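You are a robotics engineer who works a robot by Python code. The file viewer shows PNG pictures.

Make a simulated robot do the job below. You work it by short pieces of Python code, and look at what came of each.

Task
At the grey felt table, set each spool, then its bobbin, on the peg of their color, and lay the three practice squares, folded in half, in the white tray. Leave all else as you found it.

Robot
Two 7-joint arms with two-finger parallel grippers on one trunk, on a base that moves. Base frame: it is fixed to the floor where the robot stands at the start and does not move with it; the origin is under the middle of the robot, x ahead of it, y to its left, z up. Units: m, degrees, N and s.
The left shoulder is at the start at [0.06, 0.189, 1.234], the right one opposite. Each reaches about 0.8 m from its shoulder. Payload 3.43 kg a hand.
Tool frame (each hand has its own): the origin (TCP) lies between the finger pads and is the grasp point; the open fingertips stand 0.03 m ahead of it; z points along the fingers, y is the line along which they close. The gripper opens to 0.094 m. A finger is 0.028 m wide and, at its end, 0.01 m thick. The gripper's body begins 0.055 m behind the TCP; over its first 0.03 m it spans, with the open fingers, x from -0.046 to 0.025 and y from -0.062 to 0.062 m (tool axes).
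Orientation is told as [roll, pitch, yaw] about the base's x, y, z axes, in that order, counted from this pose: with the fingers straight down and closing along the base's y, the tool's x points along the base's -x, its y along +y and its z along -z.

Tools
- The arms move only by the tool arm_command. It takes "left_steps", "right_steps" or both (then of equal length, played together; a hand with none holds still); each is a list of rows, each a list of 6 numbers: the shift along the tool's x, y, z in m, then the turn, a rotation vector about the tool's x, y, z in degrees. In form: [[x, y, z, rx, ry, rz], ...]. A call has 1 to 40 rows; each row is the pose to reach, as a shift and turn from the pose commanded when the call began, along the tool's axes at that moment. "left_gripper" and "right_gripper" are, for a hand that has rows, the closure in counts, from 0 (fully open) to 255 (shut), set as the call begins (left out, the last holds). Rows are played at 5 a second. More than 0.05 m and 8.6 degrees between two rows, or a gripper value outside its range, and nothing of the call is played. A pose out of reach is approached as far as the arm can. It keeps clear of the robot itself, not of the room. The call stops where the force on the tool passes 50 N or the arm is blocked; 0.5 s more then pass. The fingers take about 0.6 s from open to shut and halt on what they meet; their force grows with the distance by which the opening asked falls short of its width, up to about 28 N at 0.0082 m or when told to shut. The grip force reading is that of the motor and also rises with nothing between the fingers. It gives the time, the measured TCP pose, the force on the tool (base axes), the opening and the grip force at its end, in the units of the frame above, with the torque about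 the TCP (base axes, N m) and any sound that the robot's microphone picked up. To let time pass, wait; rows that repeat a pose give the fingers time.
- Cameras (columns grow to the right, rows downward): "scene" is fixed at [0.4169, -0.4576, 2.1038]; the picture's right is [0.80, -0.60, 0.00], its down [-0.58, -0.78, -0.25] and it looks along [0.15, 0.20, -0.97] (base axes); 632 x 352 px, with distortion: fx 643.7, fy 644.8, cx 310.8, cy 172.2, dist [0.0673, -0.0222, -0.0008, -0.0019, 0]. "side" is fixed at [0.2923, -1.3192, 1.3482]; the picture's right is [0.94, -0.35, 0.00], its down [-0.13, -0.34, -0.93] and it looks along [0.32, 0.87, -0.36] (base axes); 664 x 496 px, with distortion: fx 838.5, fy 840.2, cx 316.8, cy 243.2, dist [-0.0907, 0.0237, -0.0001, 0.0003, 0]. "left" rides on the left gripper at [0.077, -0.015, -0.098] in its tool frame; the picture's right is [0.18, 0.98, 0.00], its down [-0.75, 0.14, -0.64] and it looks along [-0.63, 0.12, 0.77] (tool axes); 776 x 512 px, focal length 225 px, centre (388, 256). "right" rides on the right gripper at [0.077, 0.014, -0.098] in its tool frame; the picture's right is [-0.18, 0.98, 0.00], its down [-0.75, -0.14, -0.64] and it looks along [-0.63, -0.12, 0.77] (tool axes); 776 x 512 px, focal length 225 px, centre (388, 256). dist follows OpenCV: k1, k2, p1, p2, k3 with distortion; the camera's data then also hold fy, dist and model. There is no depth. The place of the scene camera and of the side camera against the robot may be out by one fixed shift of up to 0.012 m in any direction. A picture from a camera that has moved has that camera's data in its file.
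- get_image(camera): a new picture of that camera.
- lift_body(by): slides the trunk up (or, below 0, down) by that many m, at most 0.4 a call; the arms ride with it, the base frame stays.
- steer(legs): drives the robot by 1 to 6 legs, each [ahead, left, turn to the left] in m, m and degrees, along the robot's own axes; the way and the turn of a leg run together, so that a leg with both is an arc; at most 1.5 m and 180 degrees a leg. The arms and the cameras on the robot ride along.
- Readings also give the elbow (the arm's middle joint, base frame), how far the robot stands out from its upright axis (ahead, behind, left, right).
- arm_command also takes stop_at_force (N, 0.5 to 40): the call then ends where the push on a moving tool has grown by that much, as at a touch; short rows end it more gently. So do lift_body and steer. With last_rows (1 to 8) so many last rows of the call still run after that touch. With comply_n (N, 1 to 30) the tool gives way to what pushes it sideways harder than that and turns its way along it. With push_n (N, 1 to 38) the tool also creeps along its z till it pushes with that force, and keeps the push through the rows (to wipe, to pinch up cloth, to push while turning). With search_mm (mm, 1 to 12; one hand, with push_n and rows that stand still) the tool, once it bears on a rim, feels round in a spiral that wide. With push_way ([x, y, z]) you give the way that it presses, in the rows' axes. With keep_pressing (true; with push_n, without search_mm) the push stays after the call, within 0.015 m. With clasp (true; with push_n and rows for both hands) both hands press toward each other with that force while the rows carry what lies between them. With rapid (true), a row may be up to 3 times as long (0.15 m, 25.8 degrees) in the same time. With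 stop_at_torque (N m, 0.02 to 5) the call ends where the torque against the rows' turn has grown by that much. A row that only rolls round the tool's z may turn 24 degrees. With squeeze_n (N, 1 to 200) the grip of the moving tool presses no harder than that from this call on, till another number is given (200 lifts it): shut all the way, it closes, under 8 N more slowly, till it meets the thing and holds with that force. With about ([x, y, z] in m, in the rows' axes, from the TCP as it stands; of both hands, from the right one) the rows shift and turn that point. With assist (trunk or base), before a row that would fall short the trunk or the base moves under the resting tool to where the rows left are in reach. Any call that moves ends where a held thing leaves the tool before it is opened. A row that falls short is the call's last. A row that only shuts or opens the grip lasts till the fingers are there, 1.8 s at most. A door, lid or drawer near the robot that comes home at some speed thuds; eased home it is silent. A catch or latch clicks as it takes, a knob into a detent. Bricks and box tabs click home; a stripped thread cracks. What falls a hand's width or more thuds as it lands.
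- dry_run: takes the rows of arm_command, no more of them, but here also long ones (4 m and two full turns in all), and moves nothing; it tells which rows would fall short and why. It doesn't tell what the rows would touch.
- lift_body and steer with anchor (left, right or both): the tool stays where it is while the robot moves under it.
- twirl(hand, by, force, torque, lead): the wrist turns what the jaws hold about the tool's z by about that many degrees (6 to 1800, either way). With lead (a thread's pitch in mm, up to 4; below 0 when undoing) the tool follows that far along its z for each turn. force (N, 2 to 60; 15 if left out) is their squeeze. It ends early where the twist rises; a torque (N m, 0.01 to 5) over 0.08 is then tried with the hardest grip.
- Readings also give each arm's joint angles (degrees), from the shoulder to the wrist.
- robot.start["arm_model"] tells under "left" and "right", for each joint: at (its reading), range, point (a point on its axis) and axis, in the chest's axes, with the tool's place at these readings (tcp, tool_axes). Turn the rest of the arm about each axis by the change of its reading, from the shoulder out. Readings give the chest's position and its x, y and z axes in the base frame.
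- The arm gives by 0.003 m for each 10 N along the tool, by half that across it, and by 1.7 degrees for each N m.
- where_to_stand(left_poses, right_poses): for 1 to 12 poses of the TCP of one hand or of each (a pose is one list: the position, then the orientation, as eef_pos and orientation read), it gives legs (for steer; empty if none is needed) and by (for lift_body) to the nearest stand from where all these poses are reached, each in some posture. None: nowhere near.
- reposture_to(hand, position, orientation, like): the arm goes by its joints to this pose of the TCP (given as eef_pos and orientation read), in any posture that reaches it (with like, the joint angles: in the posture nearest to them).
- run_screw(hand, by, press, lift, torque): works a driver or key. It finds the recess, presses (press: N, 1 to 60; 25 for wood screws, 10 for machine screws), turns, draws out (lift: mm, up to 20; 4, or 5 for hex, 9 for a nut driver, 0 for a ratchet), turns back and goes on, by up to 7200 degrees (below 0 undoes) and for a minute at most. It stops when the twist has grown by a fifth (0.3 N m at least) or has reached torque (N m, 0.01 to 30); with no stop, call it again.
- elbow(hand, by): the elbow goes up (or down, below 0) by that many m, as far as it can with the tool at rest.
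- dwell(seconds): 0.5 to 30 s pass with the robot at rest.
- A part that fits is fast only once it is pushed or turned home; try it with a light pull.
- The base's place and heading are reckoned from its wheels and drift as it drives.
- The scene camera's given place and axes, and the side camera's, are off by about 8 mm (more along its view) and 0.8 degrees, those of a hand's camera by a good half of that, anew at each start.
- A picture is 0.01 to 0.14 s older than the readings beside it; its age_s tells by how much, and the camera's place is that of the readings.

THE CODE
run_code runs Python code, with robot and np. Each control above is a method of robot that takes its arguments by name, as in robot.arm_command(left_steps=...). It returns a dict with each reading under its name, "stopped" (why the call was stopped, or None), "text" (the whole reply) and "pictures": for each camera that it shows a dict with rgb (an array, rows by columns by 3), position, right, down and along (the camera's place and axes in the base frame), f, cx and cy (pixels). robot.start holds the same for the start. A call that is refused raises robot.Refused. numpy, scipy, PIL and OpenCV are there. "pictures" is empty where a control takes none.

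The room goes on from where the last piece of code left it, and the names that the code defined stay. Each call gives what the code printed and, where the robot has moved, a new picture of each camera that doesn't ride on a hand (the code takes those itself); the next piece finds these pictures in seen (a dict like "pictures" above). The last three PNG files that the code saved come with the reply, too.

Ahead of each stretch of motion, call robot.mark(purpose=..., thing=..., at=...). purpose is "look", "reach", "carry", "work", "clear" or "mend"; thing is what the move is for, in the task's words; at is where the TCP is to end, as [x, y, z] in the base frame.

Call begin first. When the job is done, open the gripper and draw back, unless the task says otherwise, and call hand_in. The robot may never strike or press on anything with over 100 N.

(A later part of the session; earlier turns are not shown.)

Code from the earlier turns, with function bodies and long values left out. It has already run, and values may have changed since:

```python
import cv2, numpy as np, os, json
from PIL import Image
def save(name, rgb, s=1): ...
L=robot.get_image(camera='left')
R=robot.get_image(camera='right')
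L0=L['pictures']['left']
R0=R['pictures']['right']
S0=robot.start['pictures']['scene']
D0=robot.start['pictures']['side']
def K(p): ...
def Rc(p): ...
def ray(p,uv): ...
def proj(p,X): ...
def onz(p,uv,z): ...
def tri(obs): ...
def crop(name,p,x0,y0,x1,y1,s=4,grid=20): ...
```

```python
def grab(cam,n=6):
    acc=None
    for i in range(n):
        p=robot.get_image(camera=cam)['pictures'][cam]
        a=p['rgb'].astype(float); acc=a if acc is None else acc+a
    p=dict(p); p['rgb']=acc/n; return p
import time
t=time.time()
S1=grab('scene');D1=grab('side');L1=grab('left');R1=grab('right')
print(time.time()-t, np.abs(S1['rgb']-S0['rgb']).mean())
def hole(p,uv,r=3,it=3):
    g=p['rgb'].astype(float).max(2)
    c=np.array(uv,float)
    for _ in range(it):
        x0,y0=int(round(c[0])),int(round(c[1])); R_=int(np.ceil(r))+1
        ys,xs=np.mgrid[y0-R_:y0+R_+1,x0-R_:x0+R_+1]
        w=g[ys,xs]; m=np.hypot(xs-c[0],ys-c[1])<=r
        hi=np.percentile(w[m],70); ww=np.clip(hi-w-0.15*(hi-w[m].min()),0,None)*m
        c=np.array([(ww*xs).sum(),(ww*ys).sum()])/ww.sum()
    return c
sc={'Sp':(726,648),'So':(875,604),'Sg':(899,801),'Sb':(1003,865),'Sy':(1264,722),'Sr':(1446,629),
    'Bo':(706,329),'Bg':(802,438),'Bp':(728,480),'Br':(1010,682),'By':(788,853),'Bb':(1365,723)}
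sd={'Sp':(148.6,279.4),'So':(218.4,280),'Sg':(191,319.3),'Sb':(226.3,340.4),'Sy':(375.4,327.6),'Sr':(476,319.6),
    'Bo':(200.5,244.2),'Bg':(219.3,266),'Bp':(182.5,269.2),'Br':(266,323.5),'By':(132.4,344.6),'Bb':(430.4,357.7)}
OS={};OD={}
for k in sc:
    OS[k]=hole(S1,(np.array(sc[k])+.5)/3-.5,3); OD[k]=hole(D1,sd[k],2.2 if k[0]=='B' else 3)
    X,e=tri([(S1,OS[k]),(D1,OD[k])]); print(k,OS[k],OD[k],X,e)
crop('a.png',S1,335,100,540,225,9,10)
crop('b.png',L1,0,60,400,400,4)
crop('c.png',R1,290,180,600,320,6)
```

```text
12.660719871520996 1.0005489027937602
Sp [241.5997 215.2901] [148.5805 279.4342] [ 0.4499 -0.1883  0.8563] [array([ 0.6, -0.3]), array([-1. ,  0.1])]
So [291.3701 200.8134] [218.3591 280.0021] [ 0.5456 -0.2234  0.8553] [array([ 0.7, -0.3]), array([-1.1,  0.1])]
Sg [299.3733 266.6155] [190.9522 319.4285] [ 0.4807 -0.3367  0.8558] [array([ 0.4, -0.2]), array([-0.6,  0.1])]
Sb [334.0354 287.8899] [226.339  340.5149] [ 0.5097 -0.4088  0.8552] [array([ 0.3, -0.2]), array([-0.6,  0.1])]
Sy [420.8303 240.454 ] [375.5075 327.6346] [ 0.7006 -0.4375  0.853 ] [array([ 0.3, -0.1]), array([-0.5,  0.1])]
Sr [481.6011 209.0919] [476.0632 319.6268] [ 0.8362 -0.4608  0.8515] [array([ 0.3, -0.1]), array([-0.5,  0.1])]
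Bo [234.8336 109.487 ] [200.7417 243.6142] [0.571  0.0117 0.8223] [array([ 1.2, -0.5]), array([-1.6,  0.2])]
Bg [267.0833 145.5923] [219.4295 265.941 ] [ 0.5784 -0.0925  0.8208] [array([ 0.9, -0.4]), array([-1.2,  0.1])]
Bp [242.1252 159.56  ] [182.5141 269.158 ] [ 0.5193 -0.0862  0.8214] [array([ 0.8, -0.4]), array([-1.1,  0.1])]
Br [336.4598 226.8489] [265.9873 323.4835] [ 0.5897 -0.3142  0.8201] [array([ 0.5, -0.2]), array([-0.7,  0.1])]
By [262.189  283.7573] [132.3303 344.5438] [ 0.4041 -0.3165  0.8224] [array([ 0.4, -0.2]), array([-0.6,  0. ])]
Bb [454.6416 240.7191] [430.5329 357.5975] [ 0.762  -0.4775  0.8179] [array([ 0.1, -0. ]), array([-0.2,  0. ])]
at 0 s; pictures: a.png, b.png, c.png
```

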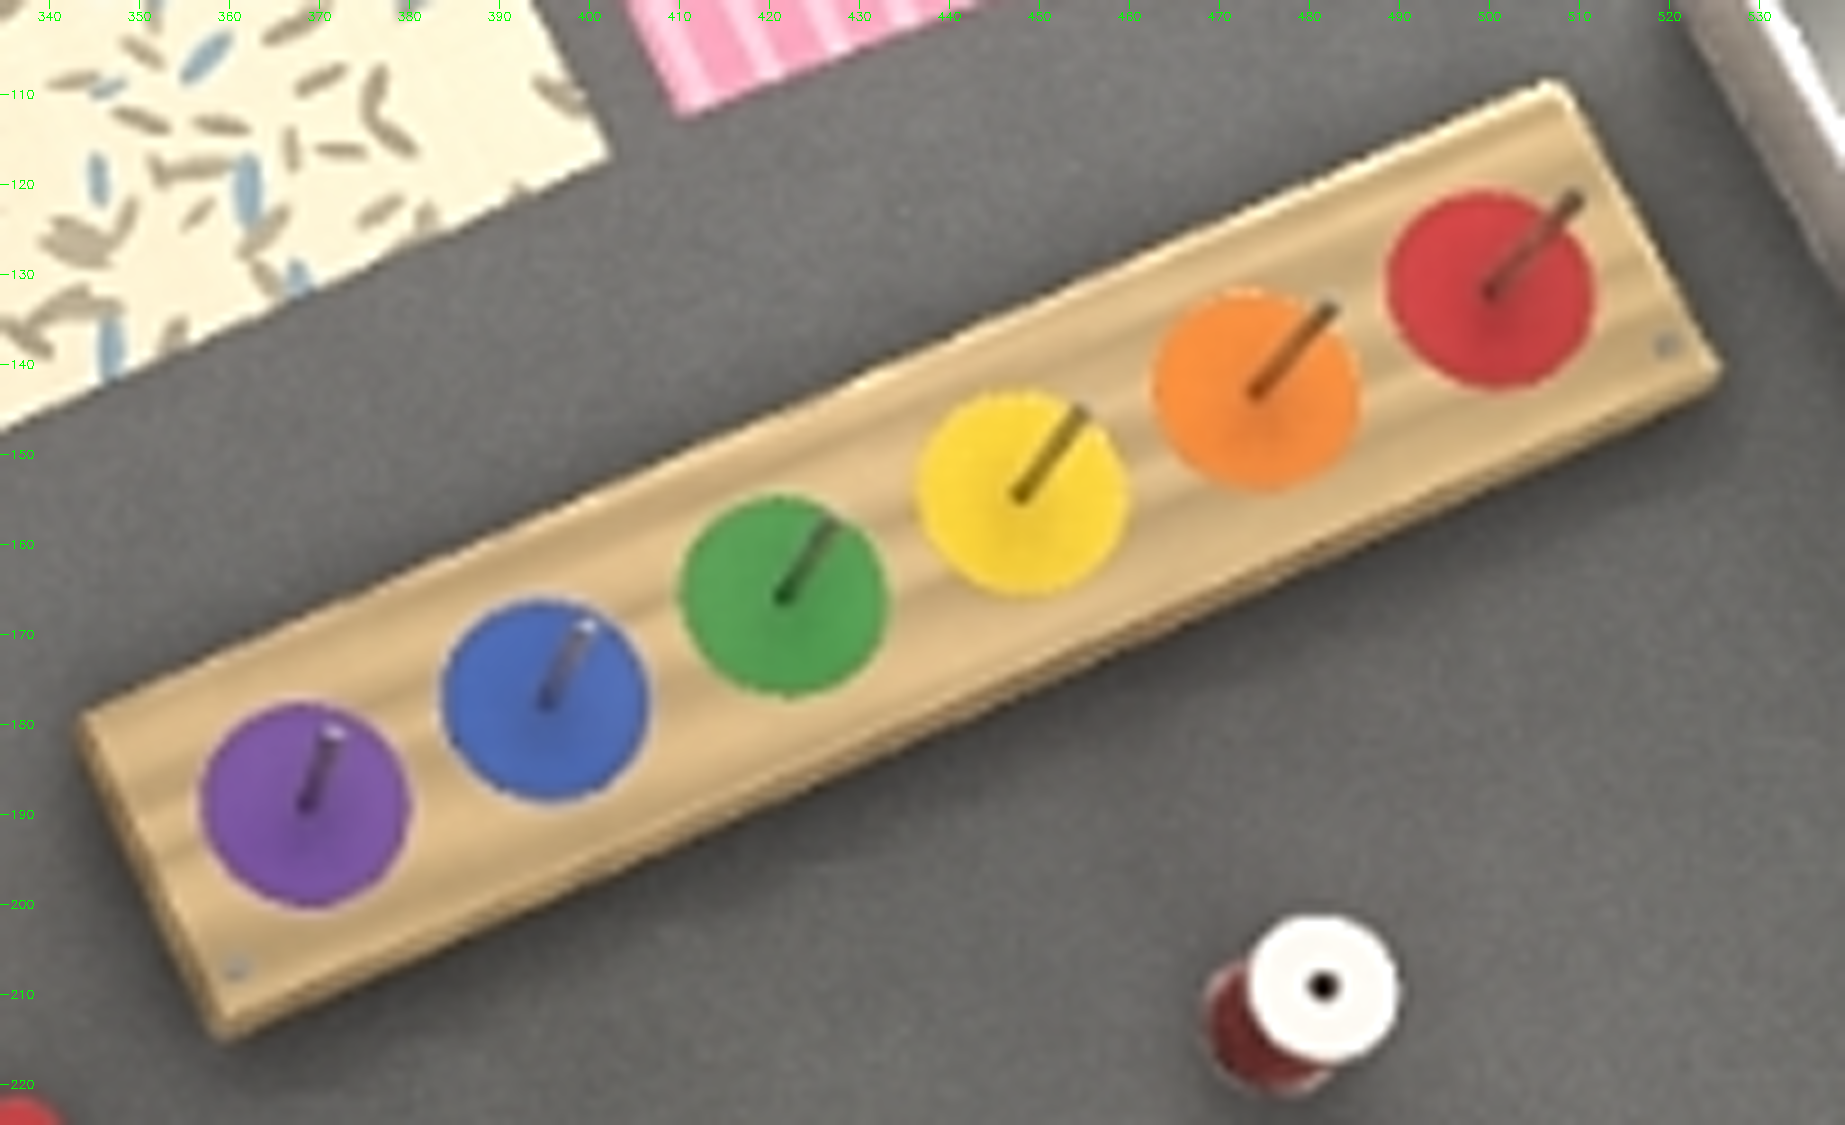

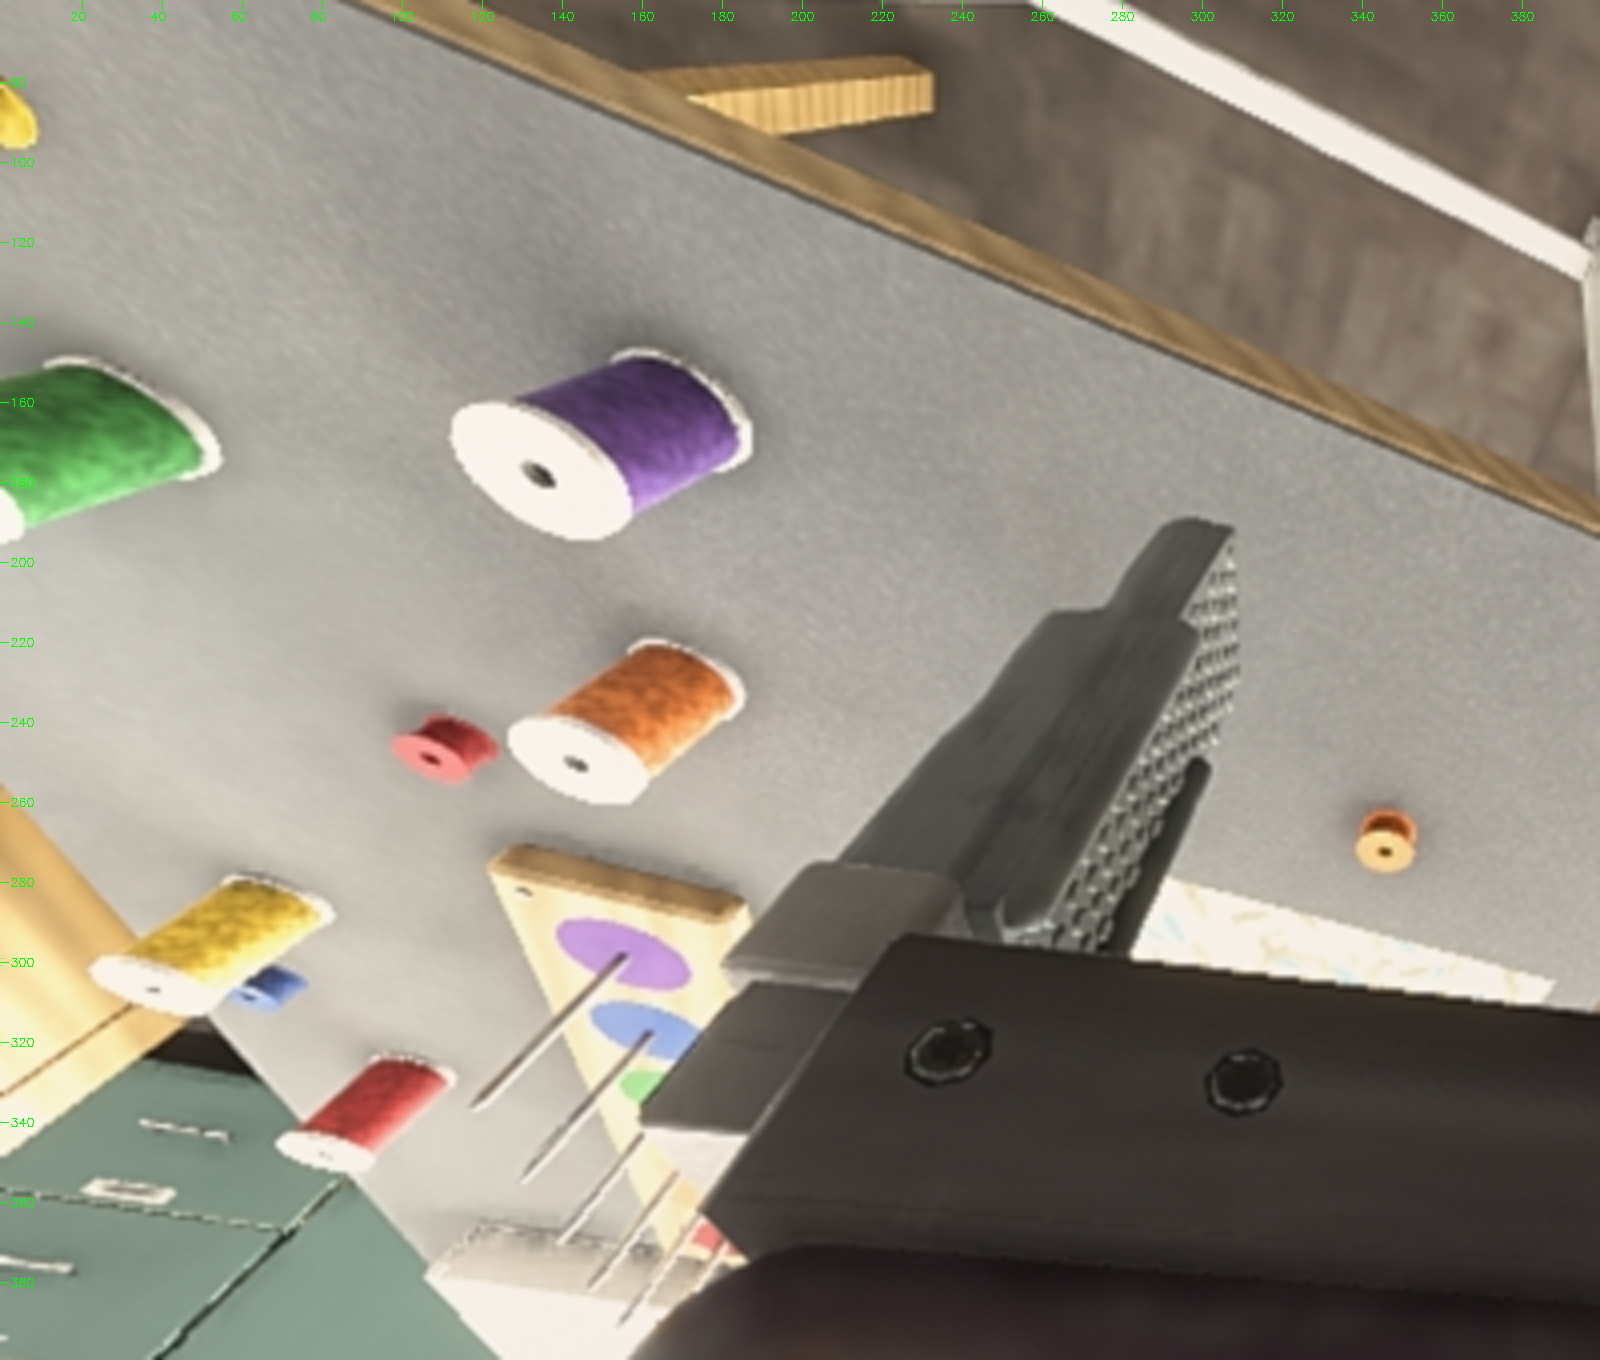

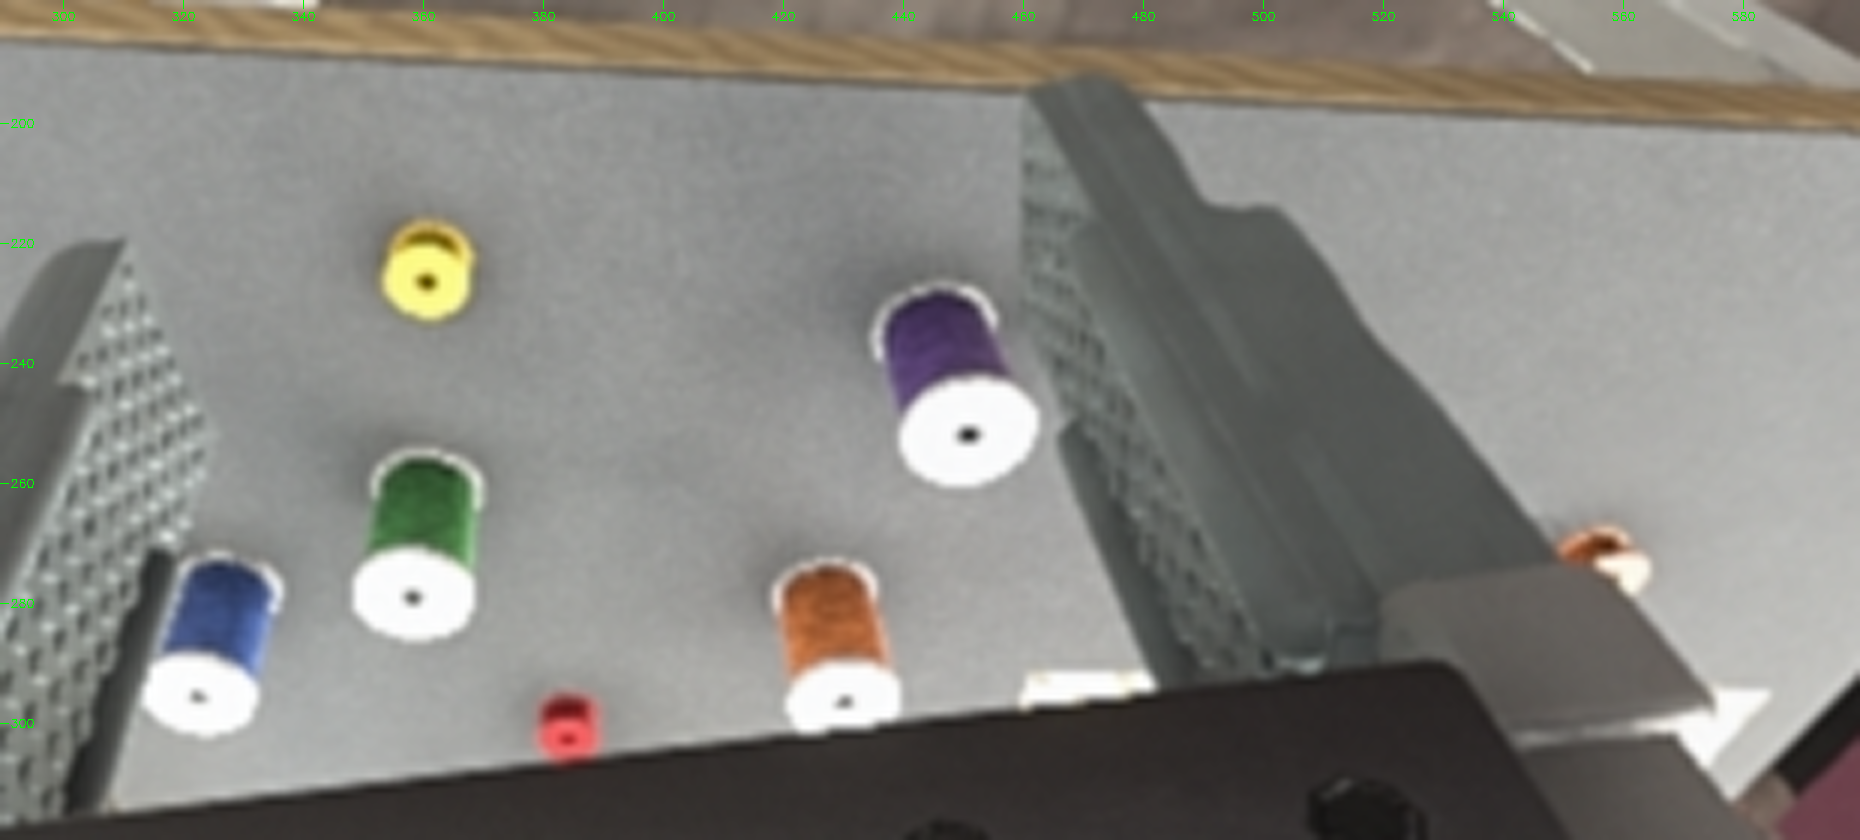

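```python
OL={k:hole(L1,v,r) for k,(v,r) in {'Sp':((134,178),6),'So':((143.3,250.3),4.5),'Br':((106.8,249.2),3.2),'Bo':((345.7,272.4),3),'Sy':((37.5,306.6),3),'Sr':((81,348),2.5)}.items()}
OR={k:hole(R1,v,r) for k,(v,r) in {'Sp':((450.8,251.8),3.2),'So':((430.2,296.3),3),'Br':((384.2,302.6),2.3),'By':((360.5,226.4),3),'Sg':((358.3,279),3),'Sb':((322.5,295.5),3)}.items()}
print(OL,OR)
def ellfit(p,c,rx,ry,n=72,chan=None):
    # edge fit along rays, strongest colour change
    from scipy.ndimage import map_coordinates
    img=p['rgb'].astype(float); c=np.array(c,float)
    for it in range(2):
        pts=[]
        for a in np.linspace(0,2*np.pi,n,endpoint=False):
            d=np.array([rx*np.cos(a),ry*np.sin(a)]); L_=np.linalg.norm(d); u=d/L_
            ts=np.arange(L_-2.5,L_+2.5,.1); P=c+ts[:,None]*u
            v=np.stack([map_coordinates(img[...,i],[P[:,1],P[:,0]],order=1) for i in range(3)],1)
            ax=v[-5:].mean(0)-v[:5].mean(0); s=(v-v[:5].mean(0))@ax/(ax@ax+1e-6)
            t=ts[0]+(1-np.clip(s,0,1)).sum()*.1-.05
            pts.append(c+t*u)
        pts=np.array(pts,np.float32)
        keep=np.ones(len(pts),bool)
        for j in range(3):
            (cx,cy),(a_,b_),an=cv2.fitEllipse(pts[keep]); th=np.radians(an)
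            q=(pts-[cx,cy])@np.array([[np.cos(th),-np.sin(th)],[np.sin(th),np.cos(th)]])
            r=(np.hypot(q[:,0]/(a_/2),q[:,1]/(b_/2))-1)*min(a_,b_)/2
            keep=np.abs(r)<max(.15,2*np.median(np.abs(r)))
        c=np.array([cx,cy])
    return c,(a_,b_)
cols='pbgyor'
dS=[(368.4,189),(395,177.3),(421.5,165.7),(447.8,154.3),(474,142.8),(500.2,131.7)]
dD=[(326.8,304.2),(367.7,302.2),(408.2,300.4),(448.3,298.4),(487.3,296.5),(525.8,294.6)]
for k,a,b in zip(cols,dS,dD):
    OS['D'+k],e1=ellfit(S1,a,11.6,11.3); OD['D'+k],e2=ellfit(D1,b,16.2,6.8)
    X,e=tri([(S1,OS['D'+k]),(D1,OD['D'+k])]); print(k,OS['D'+k],e1,OD['D'+k],e2,X,e)
tS=[(371.8,180.6),(400.0,168.7),(427.5,156.5),(455,144.6),(482.8,133),(510.3,121.3)]
tD=[(327,260.3),(368.8,258.2),(410.2,256.4),(450.7,254.8),(490.7,253.3),(530.5,251.5)]
for k,a,b in zip(cols,tS,tD):
    print(k,tri([(S1,a),(D1,b)]))
def s3(u,v): return (np.array([u,v])+.5)/3-.5
def b5(u,v): return np.array([290+(u+.5)/5-.5,200+(v+.5)/5-.5])
def a5(u,v): return np.array([70+(u+.5)/5-.5,210+(v+.5)/5-.5])
feat={'c1a':(s3(734,187),a5(820,101)),'c1b':(s3(1053,53),b5(403,123)),'c1c':(s3(1209,351),b5(556,393)),'c1d':(s3(881,497),a5(857,386)),
'c2a':(s3(1091,34),b5(485,120)),'c2c':(s3(1558,211),b5(1369,364)),'c2d':(s3(1231,339),b5(612,389)),
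'tL':(s3(466,264),a5(275,100)),'tr1':(s3(1574,277),b5(1371,338)),'tr2':(s3(1722,549),b5(1668,640))}
for k,(a,b) in feat.items():
    print(k,tri([(S1,a),(D1,b)]))
```

```text
{'Sp': array([134.6339, 178.4914]), 'So': array([143.77  , 250.6598]), 'Br': array([107.1777, 249.2749]), 'Bo': array([345.8412, 272.5099]), 'Sy': array([ 37.9749, 307.0553]), 'Sr': array([ 80.6695, 348.3622])} {'Sp': array([450.9927, 252.0105]), 'So': array([430.3004, 296.5709]), 'Br': array([384.136 , 302.8048]), 'By': array([360.6629, 226.5419]), 'Sg': array([358.3304, 279.1287]), 'Sb': array([322.5346, 295.6933])}
p [368.4409 188.9188] (22.47345733642578, 23.411968231201172) [326.8594 304.3257] (14.207442283630371, 32.34016799926758) [ 0.6891 -0.2916  0.8229] [array([ 0.5, -0.2]), array([-0.7,  0.1])]
b [395.1594 177.4059] (22.26668930053711, 23.288864135742188) [367.7578 302.3936] (13.675652503967285, 32.473060607910156) [ 0.748  -0.3052  0.8223] [array([ 0.5, -0.2]), array([-0.7,  0.1])]
g [421.6421 165.9585] (21.872331619262695, 23.31876564025879) [408.1215 300.5712] (13.515887260437012, 32.47718811035156) [ 0.8069 -0.3188  0.8215] [array([ 0.5, -0.2]), array([-0.7,  0.1])]
y [448.02   154.3629] (22.198190689086914, 23.278865814208984) [448.1357 298.4556] (13.71231460571289, 32.178077697753906) [ 0.8663 -0.3321  0.8209] [array([ 0.5, -0.1]), array([-0.7,  0.2])]
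o [474.1237 142.9818] (21.966838836669922, 23.323461532592773) [486.8752 296.7001] (13.91721248626709, 31.91476058959961) [ 0.9252 -0.3453  0.82  ] [array([ 0.3, -0.1]), array([-0.4,  0.1])]
r [500.132  131.7208] (21.65996551513672, 23.517370223999023) [525.9465 294.75  ] (13.458282470703125, 32.16094970703125) [ 0.9847 -0.359   0.8192] [array([ 0.4, -0.1]), array([-0.6,  0.2])]
p (array([ 0.6895, -0.2913,  0.8919]), [array([ 0.3, -0.1]), array([-0.5,  0.1])])
b (array([ 0.7481, -0.3055,  0.8922]), [array([ 0.4, -0.1]), array([-0.5,  0.1])])
g (array([ 0.8071, -0.3184,  0.8914]), [array([ 0.6, -0.2]), array([-0.8,  0.2])])
y (array([ 0.8658, -0.3319,  0.8906]), [array([ 0.6, -0.2]), array([-0.8,  0.2])])
o (array([ 0.9247, -0.3461,  0.89  ]), [array([ 0.5, -0.1]), array([-0.6,  0.2])])
r (array([ 0.9839, -0.3602,  0.8897]), [array([ 0.6, -0.2]), array([-0.8,  0.2])])
c1a (array([0.6514, 0.0931, 0.8088]), [array([ 1. , -0.5]), array([-1.3,  0.2])])
c1b (array([0.9025, 0.04  , 0.8056]), [array([ 1.3, -0.5]), array([-1.6,  0.3])])
c1c (array([ 0.8482, -0.2089,  0.8058]), [array([ 0.6, -0.2]), array([-0.8,  0.2])])
c1d (array([ 0.5976, -0.1561,  0.8079]), [array([ 0.4, -0.2]), array([-0.5,  0.1])])
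c2a (array([0.9348, 0.0359, 0.8042]), [array([ 1.2, -0.5]), array([-1.5,  0.3])])
c2c (array([ 1.1153, -0.2758,  0.8026]), [array([ 0.3, -0.1]), array([-0.3,  0.1])])
c2d (array([ 0.8668, -0.2113,  0.8052]), [array([ 0.7, -0.2]), array([-1. ,  0.2])])
tL (array([0.4625, 0.1571, 0.8118]), [array([ 0.3, -0.2]), array([-0.4,  0. ])])
tr1 (array([ 1.0745, -0.325 ,  0.837 ]), [array([ 0.9, -0.2]), array([-1.2,  0.3])])
tr2 (array([ 1.0235, -0.5297,  0.8378]), [array([ 0.9, -0.1]), array([-1.2,  0.3])])
at 0 s; pictures: none, as the robot has not moved
```

```python
from scipy.optimize import least_squares
from scipy.spatial.transform import Rotation as Rot
def adj(p,d):
    q=dict(p); Rm=Rot.from_rotvec(d[3:6]).as_matrix(); M=Rc(p)@Rm.T
    q['position']=np.array(p['position'])+d[:3]; q['right'],q['down'],q['along']=M; return q
names=list(sc.keys())
X0={k:tri([(S1,OS[k]),(D1,OD[k])])[0] for k in names}
fl=['c1a','c1b','c1c','c1d','c2a','c2c','c2d']
F0={k:tri([(S1,feat[k][0]),(D1,feat[k][1])])[0] for k in fl}
def unpack(x):
    cams=x[:24].reshape(4,6); zt,zS,zB,zD,px,py,ang,sp=x[24:32]
    P={}
    xy=x[32:].reshape(-1,2)
    for i,k in enumerate(names): P[k]=np.r_[xy[i],zS if k[0]=='S' else zB]
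    for i,k in enumerate(fl): P[k]=np.r_[xy[12+i],zt]
    for i,k in enumerate(cols): P['D'+k]=np.array([px+i*sp*np.cos(ang),py+i*sp*np.sin(ang),zD])
    return cams,P
def res(x):
    cams,P=unpack(x); r=[]
    for ci,(p,O,sg) in enumerate([(S1,OS,.12),(D1,OD,.15),(L1,OL,.25),(R1,OR,.2)]):
        q=adj(p,cams[ci]); ks=list(O)
        r.append(((proj(q,[P[k] for k in ks])-np.array([O[k] for k in ks]))/sg).ravel())
        if ci<2:
            r.append(((proj(q,[P[k] for k in fl])-np.array([feat[k][ci] for k in fl]))/.6).ravel())
            r.append(cams[ci]/np.r_[[.008]*3,[np.radians(.5)]*3])
        else: r.append(cams[ci]/np.r_[[.0035]*3,[np.radians(.35)]*3])
    return np.concatenate(r)
x0=np.r_[np.zeros(24),.806,.855,.821,.821,.689,-.2916,np.radians(-12.9),.0606,np.array([X0[k][:2] for k in names]+[F0[k][:2] for k in fl]).ravel()]
sol=least_squares(res,x0,x_scale=1e-3)
cams,P=unpack(sol.x); print(sol.cost,len(sol.fun)); print(cams[:,:3]*1000,np.degrees(cams[:,3:])); print(sol.x[24:32],np.degrees(sol.x[30]))
for k,v in P.items(): print(k,v)
Sa,Da,La,Ra=[adj(p,c) for p,c in zip([S1,D1,L1,R1],cams)]
camS,camD=cams[0].copy(),cams[1].copy()
zt=sol.x[24]
print('tips',[tri([(Sa,a),(Da,b)])[0] for a,b in zip(tS,tD)])
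print('tray',[tri([(Sa,feat[k][0]),(Da,feat[k][1])])[0] for k in ('tr1','tr2')])
print('table corners', onz(Sa,s3(466,264),zt), onz(Da,a5(50,980),zt), onz(Da,b5(1825,57),zt))
print('teal',onz(Da,b5(1182,101),zt),onz(Da,b5(1783,72),zt),onz(Sa,s3(1603,194),zt), 'pink b',onz(Da,b5(1140,103),zt))
print('counter floor (side)',onz(Da,[(2,337),(100,333)],0))
print('counter floor (left cam)',onz(La,[(776,86),(530,282)],0))
print('counter floor (right cam)',onz(Ra,[(776,112),(685,203)],0))
print('table feet',onz(Ra,[(360,117),(478,124)],0))
print('base',onz(Ra,[(430,55),(510,36),(398,25)],0.25))
# sizes
for k in ('Sp','Sg','Sr','Bp','Br'):
    c,e=ellfit(S1,OS[k],8.3 if k[0]=='S' else 5.3,8.3 if k[0]=='S' else 5.3); dep=(P[k]-Sa['position'])@Sa['along']
    print(k,np.array(e)*dep/644, c-OS[k])
```

```text
25.428209949097223 148
[[ 12.1149  -7.1104 -12.0785]
 [  5.5606  -6.5638  -9.3124]
 [ -0.4189   2.5873   1.9938]
 [ -2.9643   0.03     2.1005]] [[-0.1331  0.2169 -0.4328]
 [-0.1474 -0.3233  0.0865]
 [-0.3243 -0.9012 -0.1208]
 [ 0.0987  0.2068  0.0008]]
[ 0.8001  0.8464  0.8123  0.816   0.6951 -0.3043 -0.234   0.06  ] -13.406841030150831
Sp [ 0.4577 -0.199   0.8464]
So [ 0.5528 -0.2349  0.8464]
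Sg [ 0.4879 -0.3473  0.8464]
Sb [ 0.5166 -0.4194  0.8464]
Sy [ 0.7061 -0.4495  0.8464]
Sr [ 0.8401 -0.4737  0.8464]
Bo [ 0.579  -0.0003  0.8123]
Bg [ 0.5859 -0.1049  0.8123]
Bp [ 0.5271 -0.098   0.8123]
Br [ 0.5964 -0.326   0.8123]
By [ 0.4117 -0.3266  0.8123]
Bb [ 0.7667 -0.4899  0.8123]
c1a [0.6591 0.0795 0.8001]
c1b [0.9075 0.0234 0.8001]
c1c [ 0.853  -0.2233  0.8001]
c1d [ 0.6045 -0.1688  0.8001]
c2a [0.9388 0.018  0.8001]
c2c [ 1.1159 -0.2923  0.8001]
c2d [ 0.8713 -0.2261  0.8001]
Dp [ 0.6951 -0.3043  0.816 ]
Db [ 0.7535 -0.3182  0.816 ]
Dg [ 0.8118 -0.3321  0.816 ]
Dy [ 0.8702 -0.346   0.816 ]
Do [ 0.9285 -0.36    0.816 ]
Dr [ 0.9869 -0.3739  0.816 ]
tips [array([ 0.6955, -0.3037,  0.8846]), array([ 0.7535, -0.3183,  0.8855]), array([ 0.8119, -0.3317,  0.8854]), array([ 0.8699, -0.3456,  0.8853]), array([ 0.9279, -0.3603,  0.8854]), array([ 0.9862, -0.3747,  0.8858])]
tray [array([ 1.0755, -0.3408,  0.8344]), array([ 1.0246, -0.5435,  0.8352])]
table corners [0.4736 0.1458 0.8001] [ 0.3311 -0.4358  0.8001] [ 1.4796 -0.0935  0.8001]
teal [ 1.2015 -0.0524  0.8001] [ 1.4504 -0.1026  0.8001] [ 1.1503 -0.3024  0.8001] pink b [ 1.1847 -0.0489  0.8001]
counter floor (side) [[0.1696 1.4153 0.    ]
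 [0.4942 1.3356 0.    ]]
counter floor (left cam) [[0.1321 1.4362 0.    ]
 [1.2632 1.166  0.    ]]
counter floor (right cam) [[0.6646 1.3125 0.    ]
 [1.0645 1.2075 0.    ]]
table feet [[ 0.3709 -0.3963  0.    ]
 [ 0.4867  0.0945  0.    ]]
base [[ 0.2302 -0.1301  0.25  ]
 [ 0.2304  0.0865  0.25  ]
 [ 0.155  -0.2101  0.25  ]]
Sp [0.0319 0.0327] [-0.0081  0.126 ]
Sg [0.0325 0.0328] [-0.0212  0.0535]
Sr [0.0312 0.0335] [-0.094   0.1749]
Bp [0.0195 0.0205] [-0.0415 -0.1126]
Br [0.0209 0.021 ] [-0.0056 -0.0569]
at 0 s; pictures: none, as the robot has not moved
```

```python
rgb=np.clip((S1['rgb']/255)**0.6*255,0,255)
crop('a.png',rgb,0,170,230,352,7)
crop('b.png',np.clip((R1['rgb']/255)**0.6*255,0,255),300,0,776,220,4)
for z in (0.15,0.25,0.35):
    print(z,'scene',onz(Sa,[s3(205,695),s3(330,630),s3(430,670),s3(560,935),s3(480,985),s3(365,1055),s3(160,930),s3(240,1050)],z)[:,:2].round(3).tolist())
    print(z,'R',onz(Ra,[(396,10),(405,40),(430,55),(510,36),(545,5)],z)[:,:2].round(3).tolist())
    print(z,'L',onz(La,[(350,3),(425,22),(450,17),(463,2)],z)[:,:2].round(3).tolist())
TH=np.radians(-13.5); UH=np.array([np.cos(TH),np.sin(TH),0]); VH=np.array([-np.sin(TH),np.cos(TH),0]); OT=np.array([.4736,.1458,0])
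def T(X): X=np.array(X,float); d=X-OT; return np.stack([d@UH,d@VH,d[...,2]],-1)
def W(u,v,z): return OT+u*UH+v*VH+np.array([0,0,z])
for k,v in P.items(): print(k,T(v))
print(T(onz(Ra,[(360,117),(478,124),(482,137),(488,128)],0)), T(onz(La,[(400,116),(406,120)],0)))
crop('c.png',np.clip((D1['rgb']/255)**0.7*255,0,255),400,330,664,496,6)
```

```text
0.15 scene [[0.032, 0.226], [0.166, 0.206], [0.223, 0.111], [0.179, -0.185], [0.092, -0.177], [-0.031, -0.164], [-0.123, 0.055], [-0.122, -0.087]]
0.15 R [[0.114, -0.206], [0.181, -0.189], [0.229, -0.116], [0.23, 0.126], [0.181, 0.214]]
0.15 L [[0.232, -0.109], [0.229, 0.099], [0.207, 0.164], [0.175, 0.188]]
0.25 scene [[0.052, 0.19], [0.179, 0.172], [0.234, 0.081], [0.192, -0.199], [0.109, -0.191], [-0.007, -0.179], [-0.095, 0.028], [-0.094, -0.107]]
0.25 R [[0.127, -0.211], [0.187, -0.196], [0.23, -0.13], [0.23, 0.086], [0.187, 0.165]]
0.25 L [[0.243, -0.095], [0.241, 0.09], [0.221, 0.148], [0.192, 0.169]]
0.35 scene [[0.072, 0.154], [0.193, 0.137], [0.244, 0.052], [0.205, -0.213], [0.126, -0.206], [0.017, -0.195], [-0.067, 0.001], [-0.065, -0.126]]
0.35 R [[0.14, -0.216], [0.193, -0.202], [0.231, -0.144], [0.231, 0.047], [0.193, 0.116]]
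0.35 L [[0.255, -0.081], [0.253, 0.081], [0.235, 0.132], [0.21, 0.151]]
Sp [ 0.065  -0.339   0.8464]
So [ 0.1659 -0.3517  0.8464]
Sg [ 0.129  -0.4761  0.8464]
Sb [ 0.1738 -0.5396  0.8464]
Sy [ 0.3651 -0.5246  0.8464]
Sr [ 0.501  -0.5168  0.8464]
Bo [ 0.1366 -0.1174  0.8123]
Bg [ 0.1677 -0.2176  0.8123]
Bp [ 0.109  -0.2246  0.8123]
Br [ 0.2296 -0.4301  0.8123]
By [ 0.0501 -0.4738  0.8123]
Bb [ 0.4334 -0.5497  0.8123]
c1a [ 0.1958 -0.0212  0.8001]
c1b [ 0.4505 -0.0178  0.8001]
c1c [ 0.4551 -0.2704  0.8001]
c1d [ 0.2007 -0.2753  0.8001]
c2a [ 0.4822 -0.0156  0.8001]
c2c [ 0.7268 -0.276   0.8001]
c2d [ 0.4735 -0.2688  0.8001]
Dp [ 0.3205 -0.386   0.816 ]
Db [ 0.3805 -0.3859  0.816 ]
Dg [ 0.4404 -0.3858  0.816 ]
Dy [ 0.5004 -0.3857  0.816 ]
Do [ 0.5604 -0.3856  0.816 ]
Dr [ 0.6204 -0.3855  0.816 ]
[[ 0.0267 -0.5511  0.    ]
 [ 0.0247 -0.0468  0.    ]
 [ 0.0733 -0.0135  0.    ]
 [ 0.0373  0.0011  0.    ]] [[ 0.0226 -0.0522  0.    ]
 [ 0.0251 -0.0239  0.    ]]
at 0 s; pictures: a.png, b.png, c.png
```

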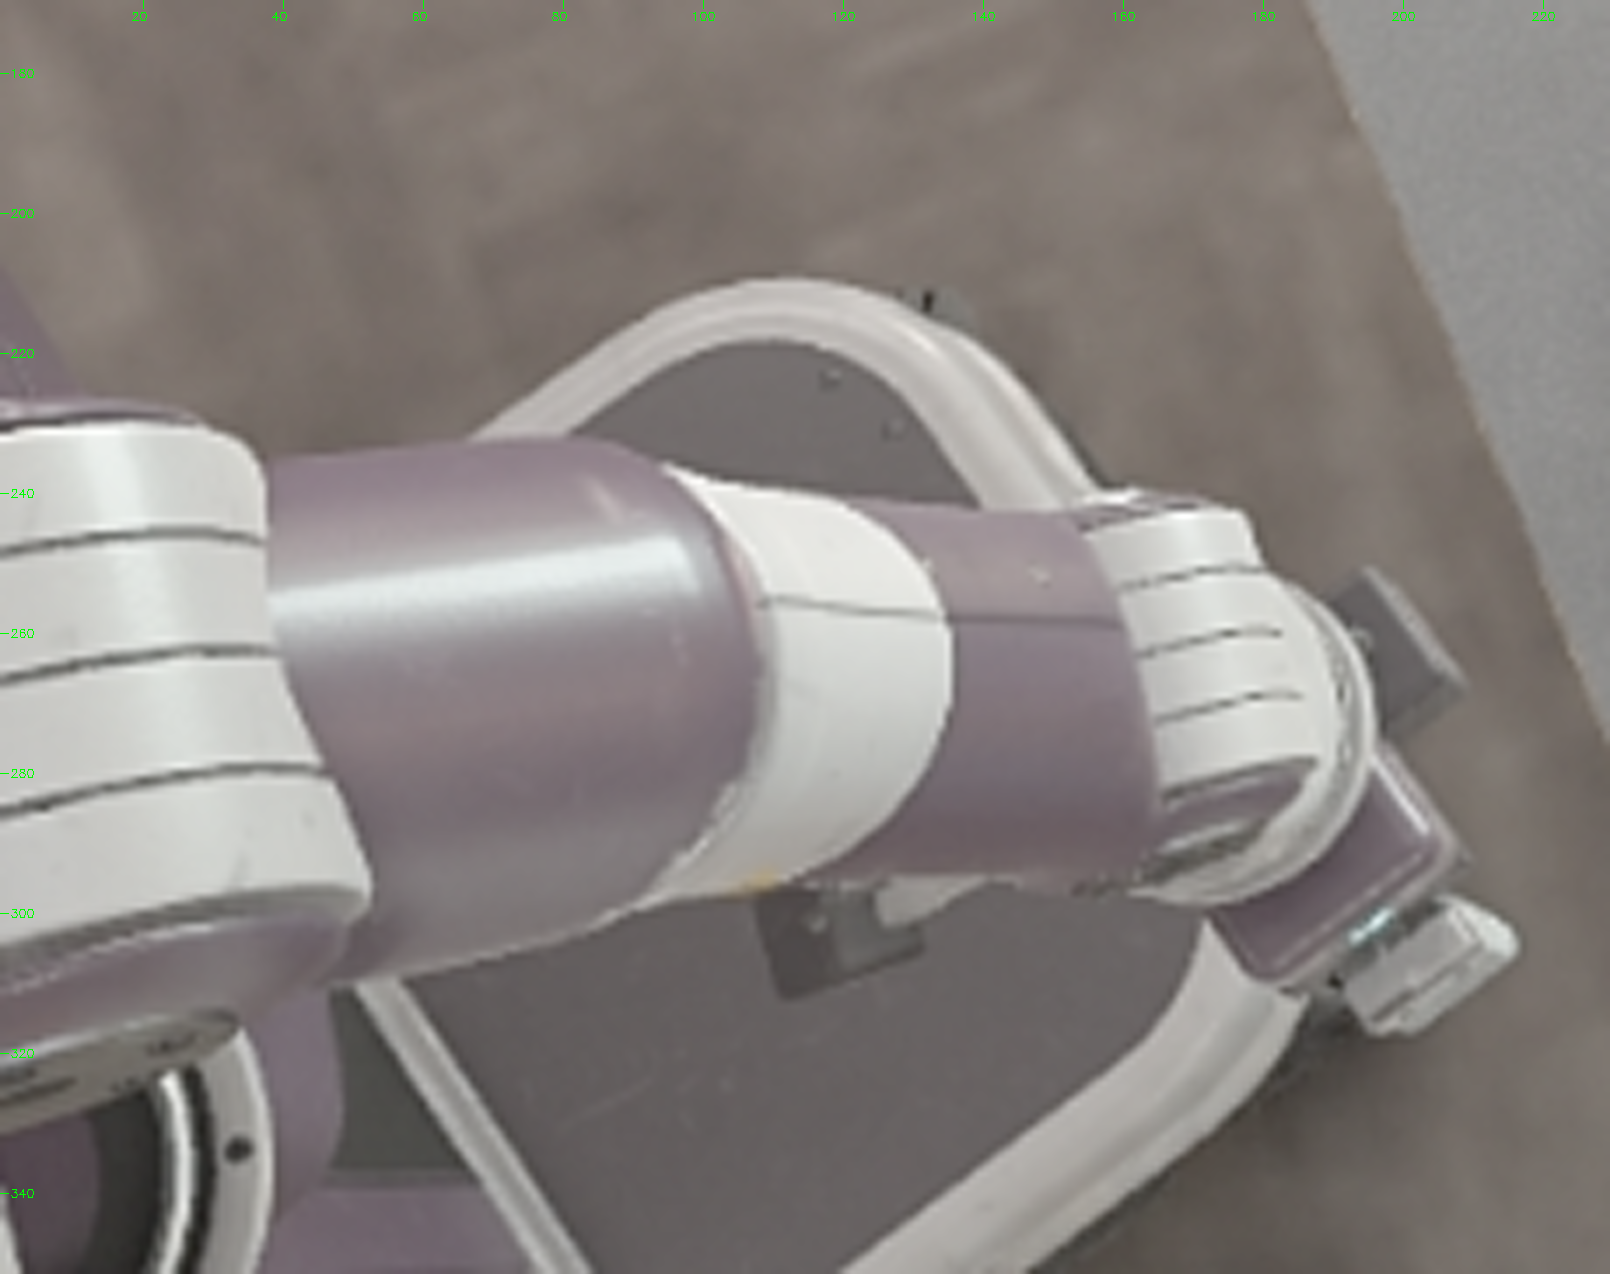

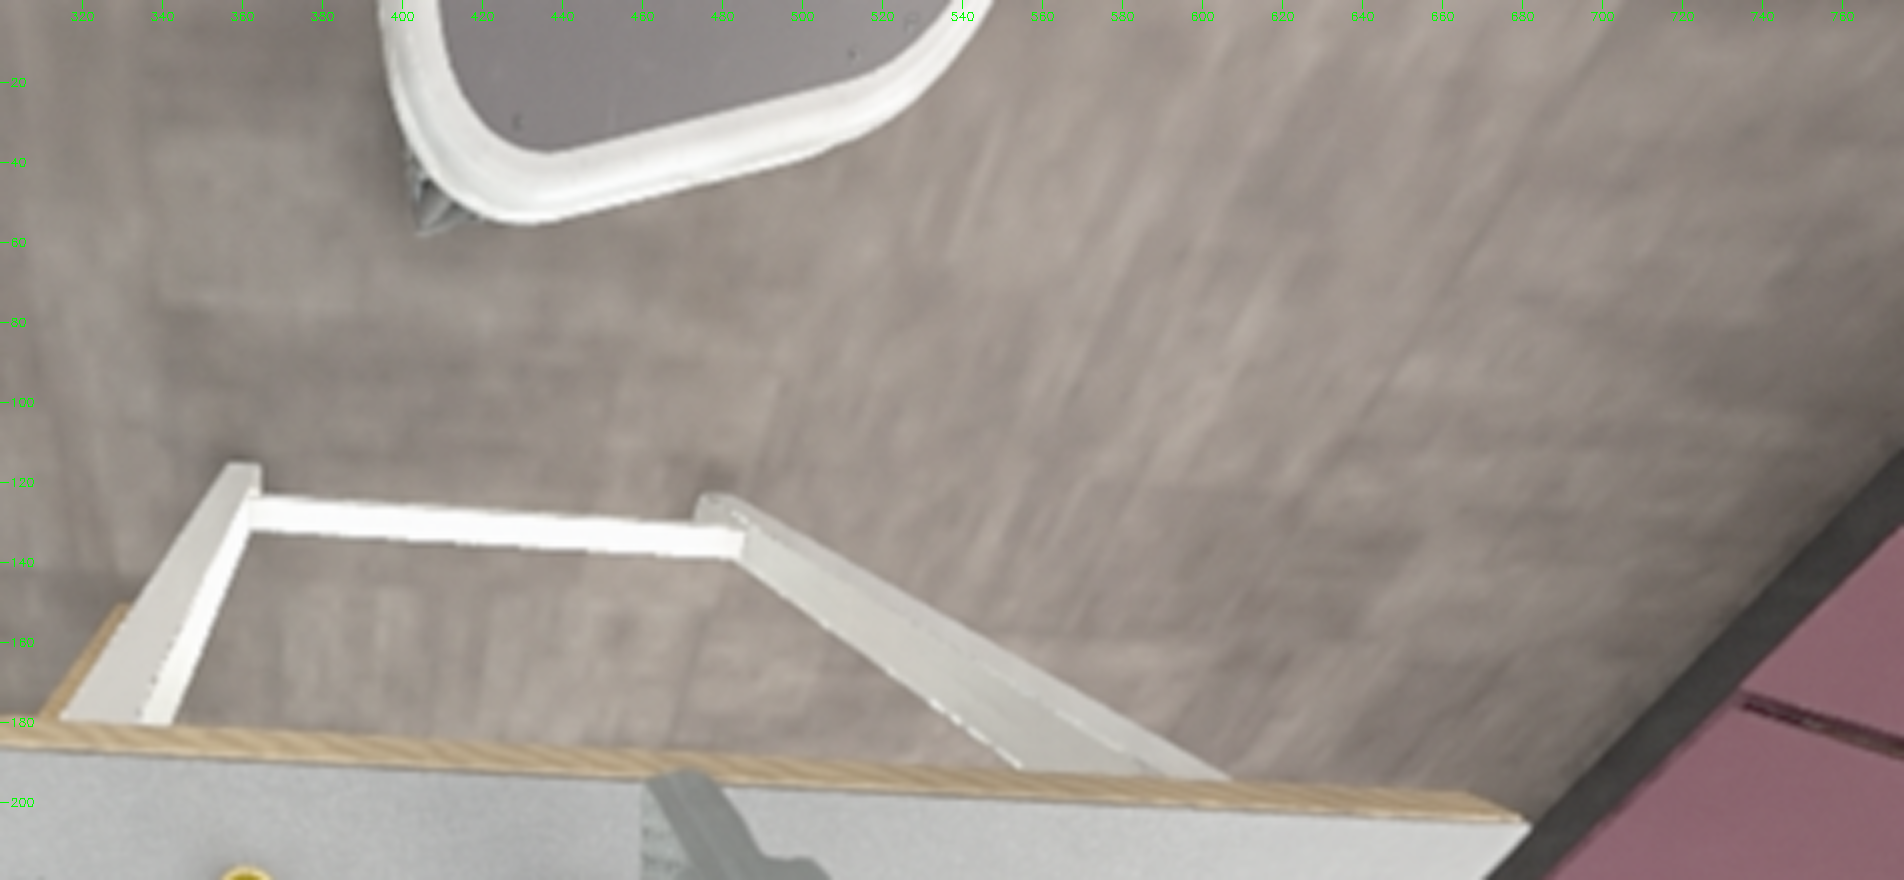

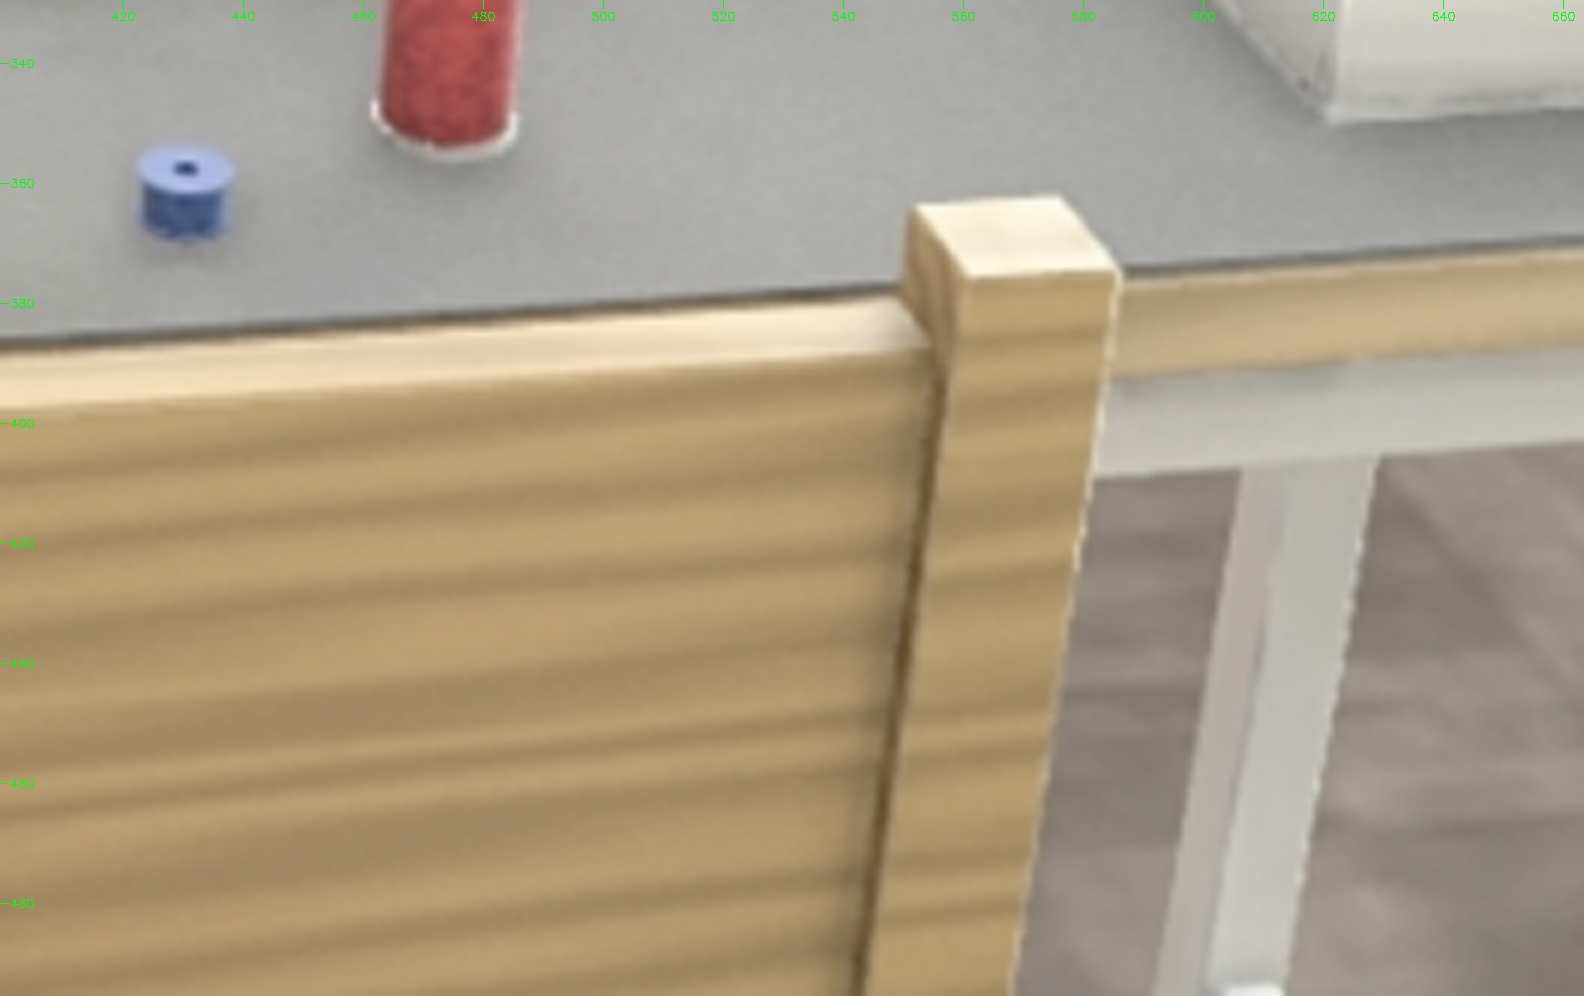

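```python
def show(r,keys=('stopped','time','left_eef_pos','left_orientation','left_wrist_force','left_width','right_eef_pos','right_orientation','right_wrist_force','right_width','robot x, y, heading')):
    for k in keys:
        if k in r: print(k,r[k],end='; ')
    print()
ST={'r':robot.start}
robot.mark(purpose='reach',thing='spools and bobbins (drive to the long side of the table)',at=[0.85,-0.05,0.95])
r=robot.steer(legs=[[0.255/3,1.156/3,-34.5]]); ST['r']=r
print(r['text'])
th=np.radians(-34.5); C=np.array([.640,-.141]); print('expected',C+np.array([[np.cos(th),-np.sin(th)],[np.sin(th),np.cos(th)]])@(-C))
```

```text
time: 3.0
left_eef_pos: [0.5557, 0.1599, 0.9517]
left_orientation: [0.1, 0.3, -32.5]
left_wrist_force: [-0.4, -0.1, -0.1]
left_wrist_torque: [0.01, -0.05, 0.0]
left_width: 0.094
left_gripper_force: 0.0
left_joint angles: [-24.2, 38.3, 25.2, 95.8, 0.0, 20.9, 24.2]
left_elbow: [0.4842, 0.2668, 1.3988]
right_eef_pos: [0.3168, -0.0421, 1.0049]
right_orientation: [0.0, 0.0, -32.4]
right_wrist_force: [0.4, -0.4, -0.3]
right_wrist_torque: [0.06, 0.05, 0.0]
right_width: 0.094
right_gripper_force: 0.1
right_joint angles: [16.8, 5.6, 46.5, 112.3, 0.1, 15.4, -17.0]
right_elbow: [0.2461, 0.0401, 1.462]
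trunk travel left (down, up): [-0.806, 0.184]
robot x, y, heading: [0.1909, 0.3506, -32.4]
stands out: [0.46, 0.25, 0.28, 0.33]
chest position: [0.1932, 0.353, 1.2338]
chest axes: [[0.843, -0.5379, -0.0018], [0.5379, 0.843, 0.0003], [0.0013, -0.0012, 1.0]]
expected [0.1924 0.3377]
at 3 s; pictures: scene, side
```

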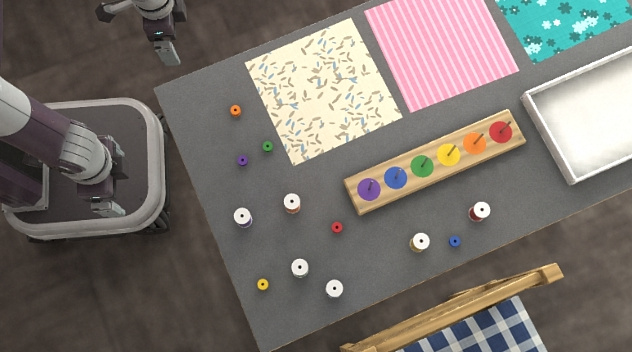

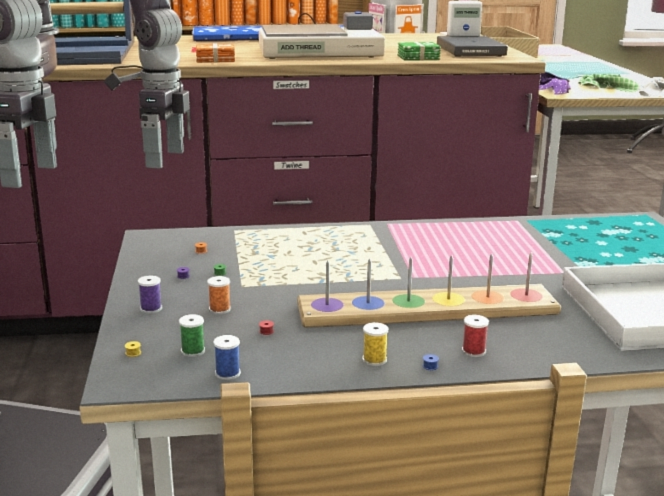

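```python
LOG=[]
def snap(tag,cams=('left','right'),n=3):
    out={}
    for c in cams:
        out[c]=grab(c,n); out[c]['state']=ST['r']; out[c]['cam']=c; out[c]['tag']=tag; LOG.append(out[c])
    return out
v1=snap('arc1')
def leg_to(pose,goal):
    x,y,h=pose; d=np.array(goal[:2])-[x,y]; hr=np.radians(h)
    db=np.array([[np.cos(hr),np.sin(hr)],[-np.sin(hr),np.cos(hr)]])@d
    a=np.radians(goal[2]-h)
    if abs(a)<1e-4: return [float(db[0]),float(db[1]),0.]
    V=np.array([[np.sin(a),-(1-np.cos(a))],[1-np.cos(a),np.sin(a)]])/a
    t=np.linalg.solve(V,db); return [float(t[0]),float(t[1]),float(np.degrees(a))]
g=W(.37,.40,0); lg=leg_to(ST['r']['robot x, y, heading'],[g[0],g[1],-103.5]); print(lg)
r=robot.steer(legs=[lg]); ST['r']=r; print(r['text'])
v2=snap('arc2')
save('a.png',np.hstack([v1['left']['rgb'],v1['right']['rgb']]),1.2)
save('b.png',np.hstack([v2['left']['rgb'],v2['right']['rgb']]),1.2)
x,y,h=r['robot x, y, heading']; print(T([x,y,0]))
```

```text
[0.19809776961411485, 0.767012589915816, -71.1]
time: 7.3
left_eef_pos: [0.8548, 0.0369, 0.9522]
left_orientation: [0.2, 0.2, -104.0]
left_wrist_force: [-0.4, 0.0, 0.2]
left_wrist_torque: [0.0, -0.04, 0.0]
left_width: 0.094
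left_gripper_force: 0.0
left_joint angles: [-24.2, 38.2, 25.2, 95.9, -0.1, 20.9, 24.3]
left_elbow: [0.9351, 0.138, 1.399]
right_eef_pos: [0.5874, 0.1993, 1.0047]
right_orientation: [0.1, -0.1, -103.9]
right_wrist_force: [-0.3, 0.0, -0.4]
right_wrist_torque: [0.0, -0.05, 0.0]
right_width: 0.094
right_gripper_force: 0.0
right_joint angles: [16.9, 5.6, 46.5, 112.3, 0.1, 15.4, -17.1]
right_elbow: [0.6441, 0.291, 1.4621]
trunk travel left (down, up): [-0.806, 0.184]
robot x, y, heading: [0.9231, 0.4434, -104.0]
stands out: [0.46, 0.24, 0.27, 0.33]
chest position: [0.9225, 0.4418, 1.2339]
chest axes: [[-0.2424, -0.9702, -0.0012], [0.9702, -0.2424, 0.0016], [-0.0018, -0.0007, 1.0]]
cut short: leg 1
[0.3676 0.3943 0.    ]
at 7 s; pictures: scene, side, a.png, b.png
```

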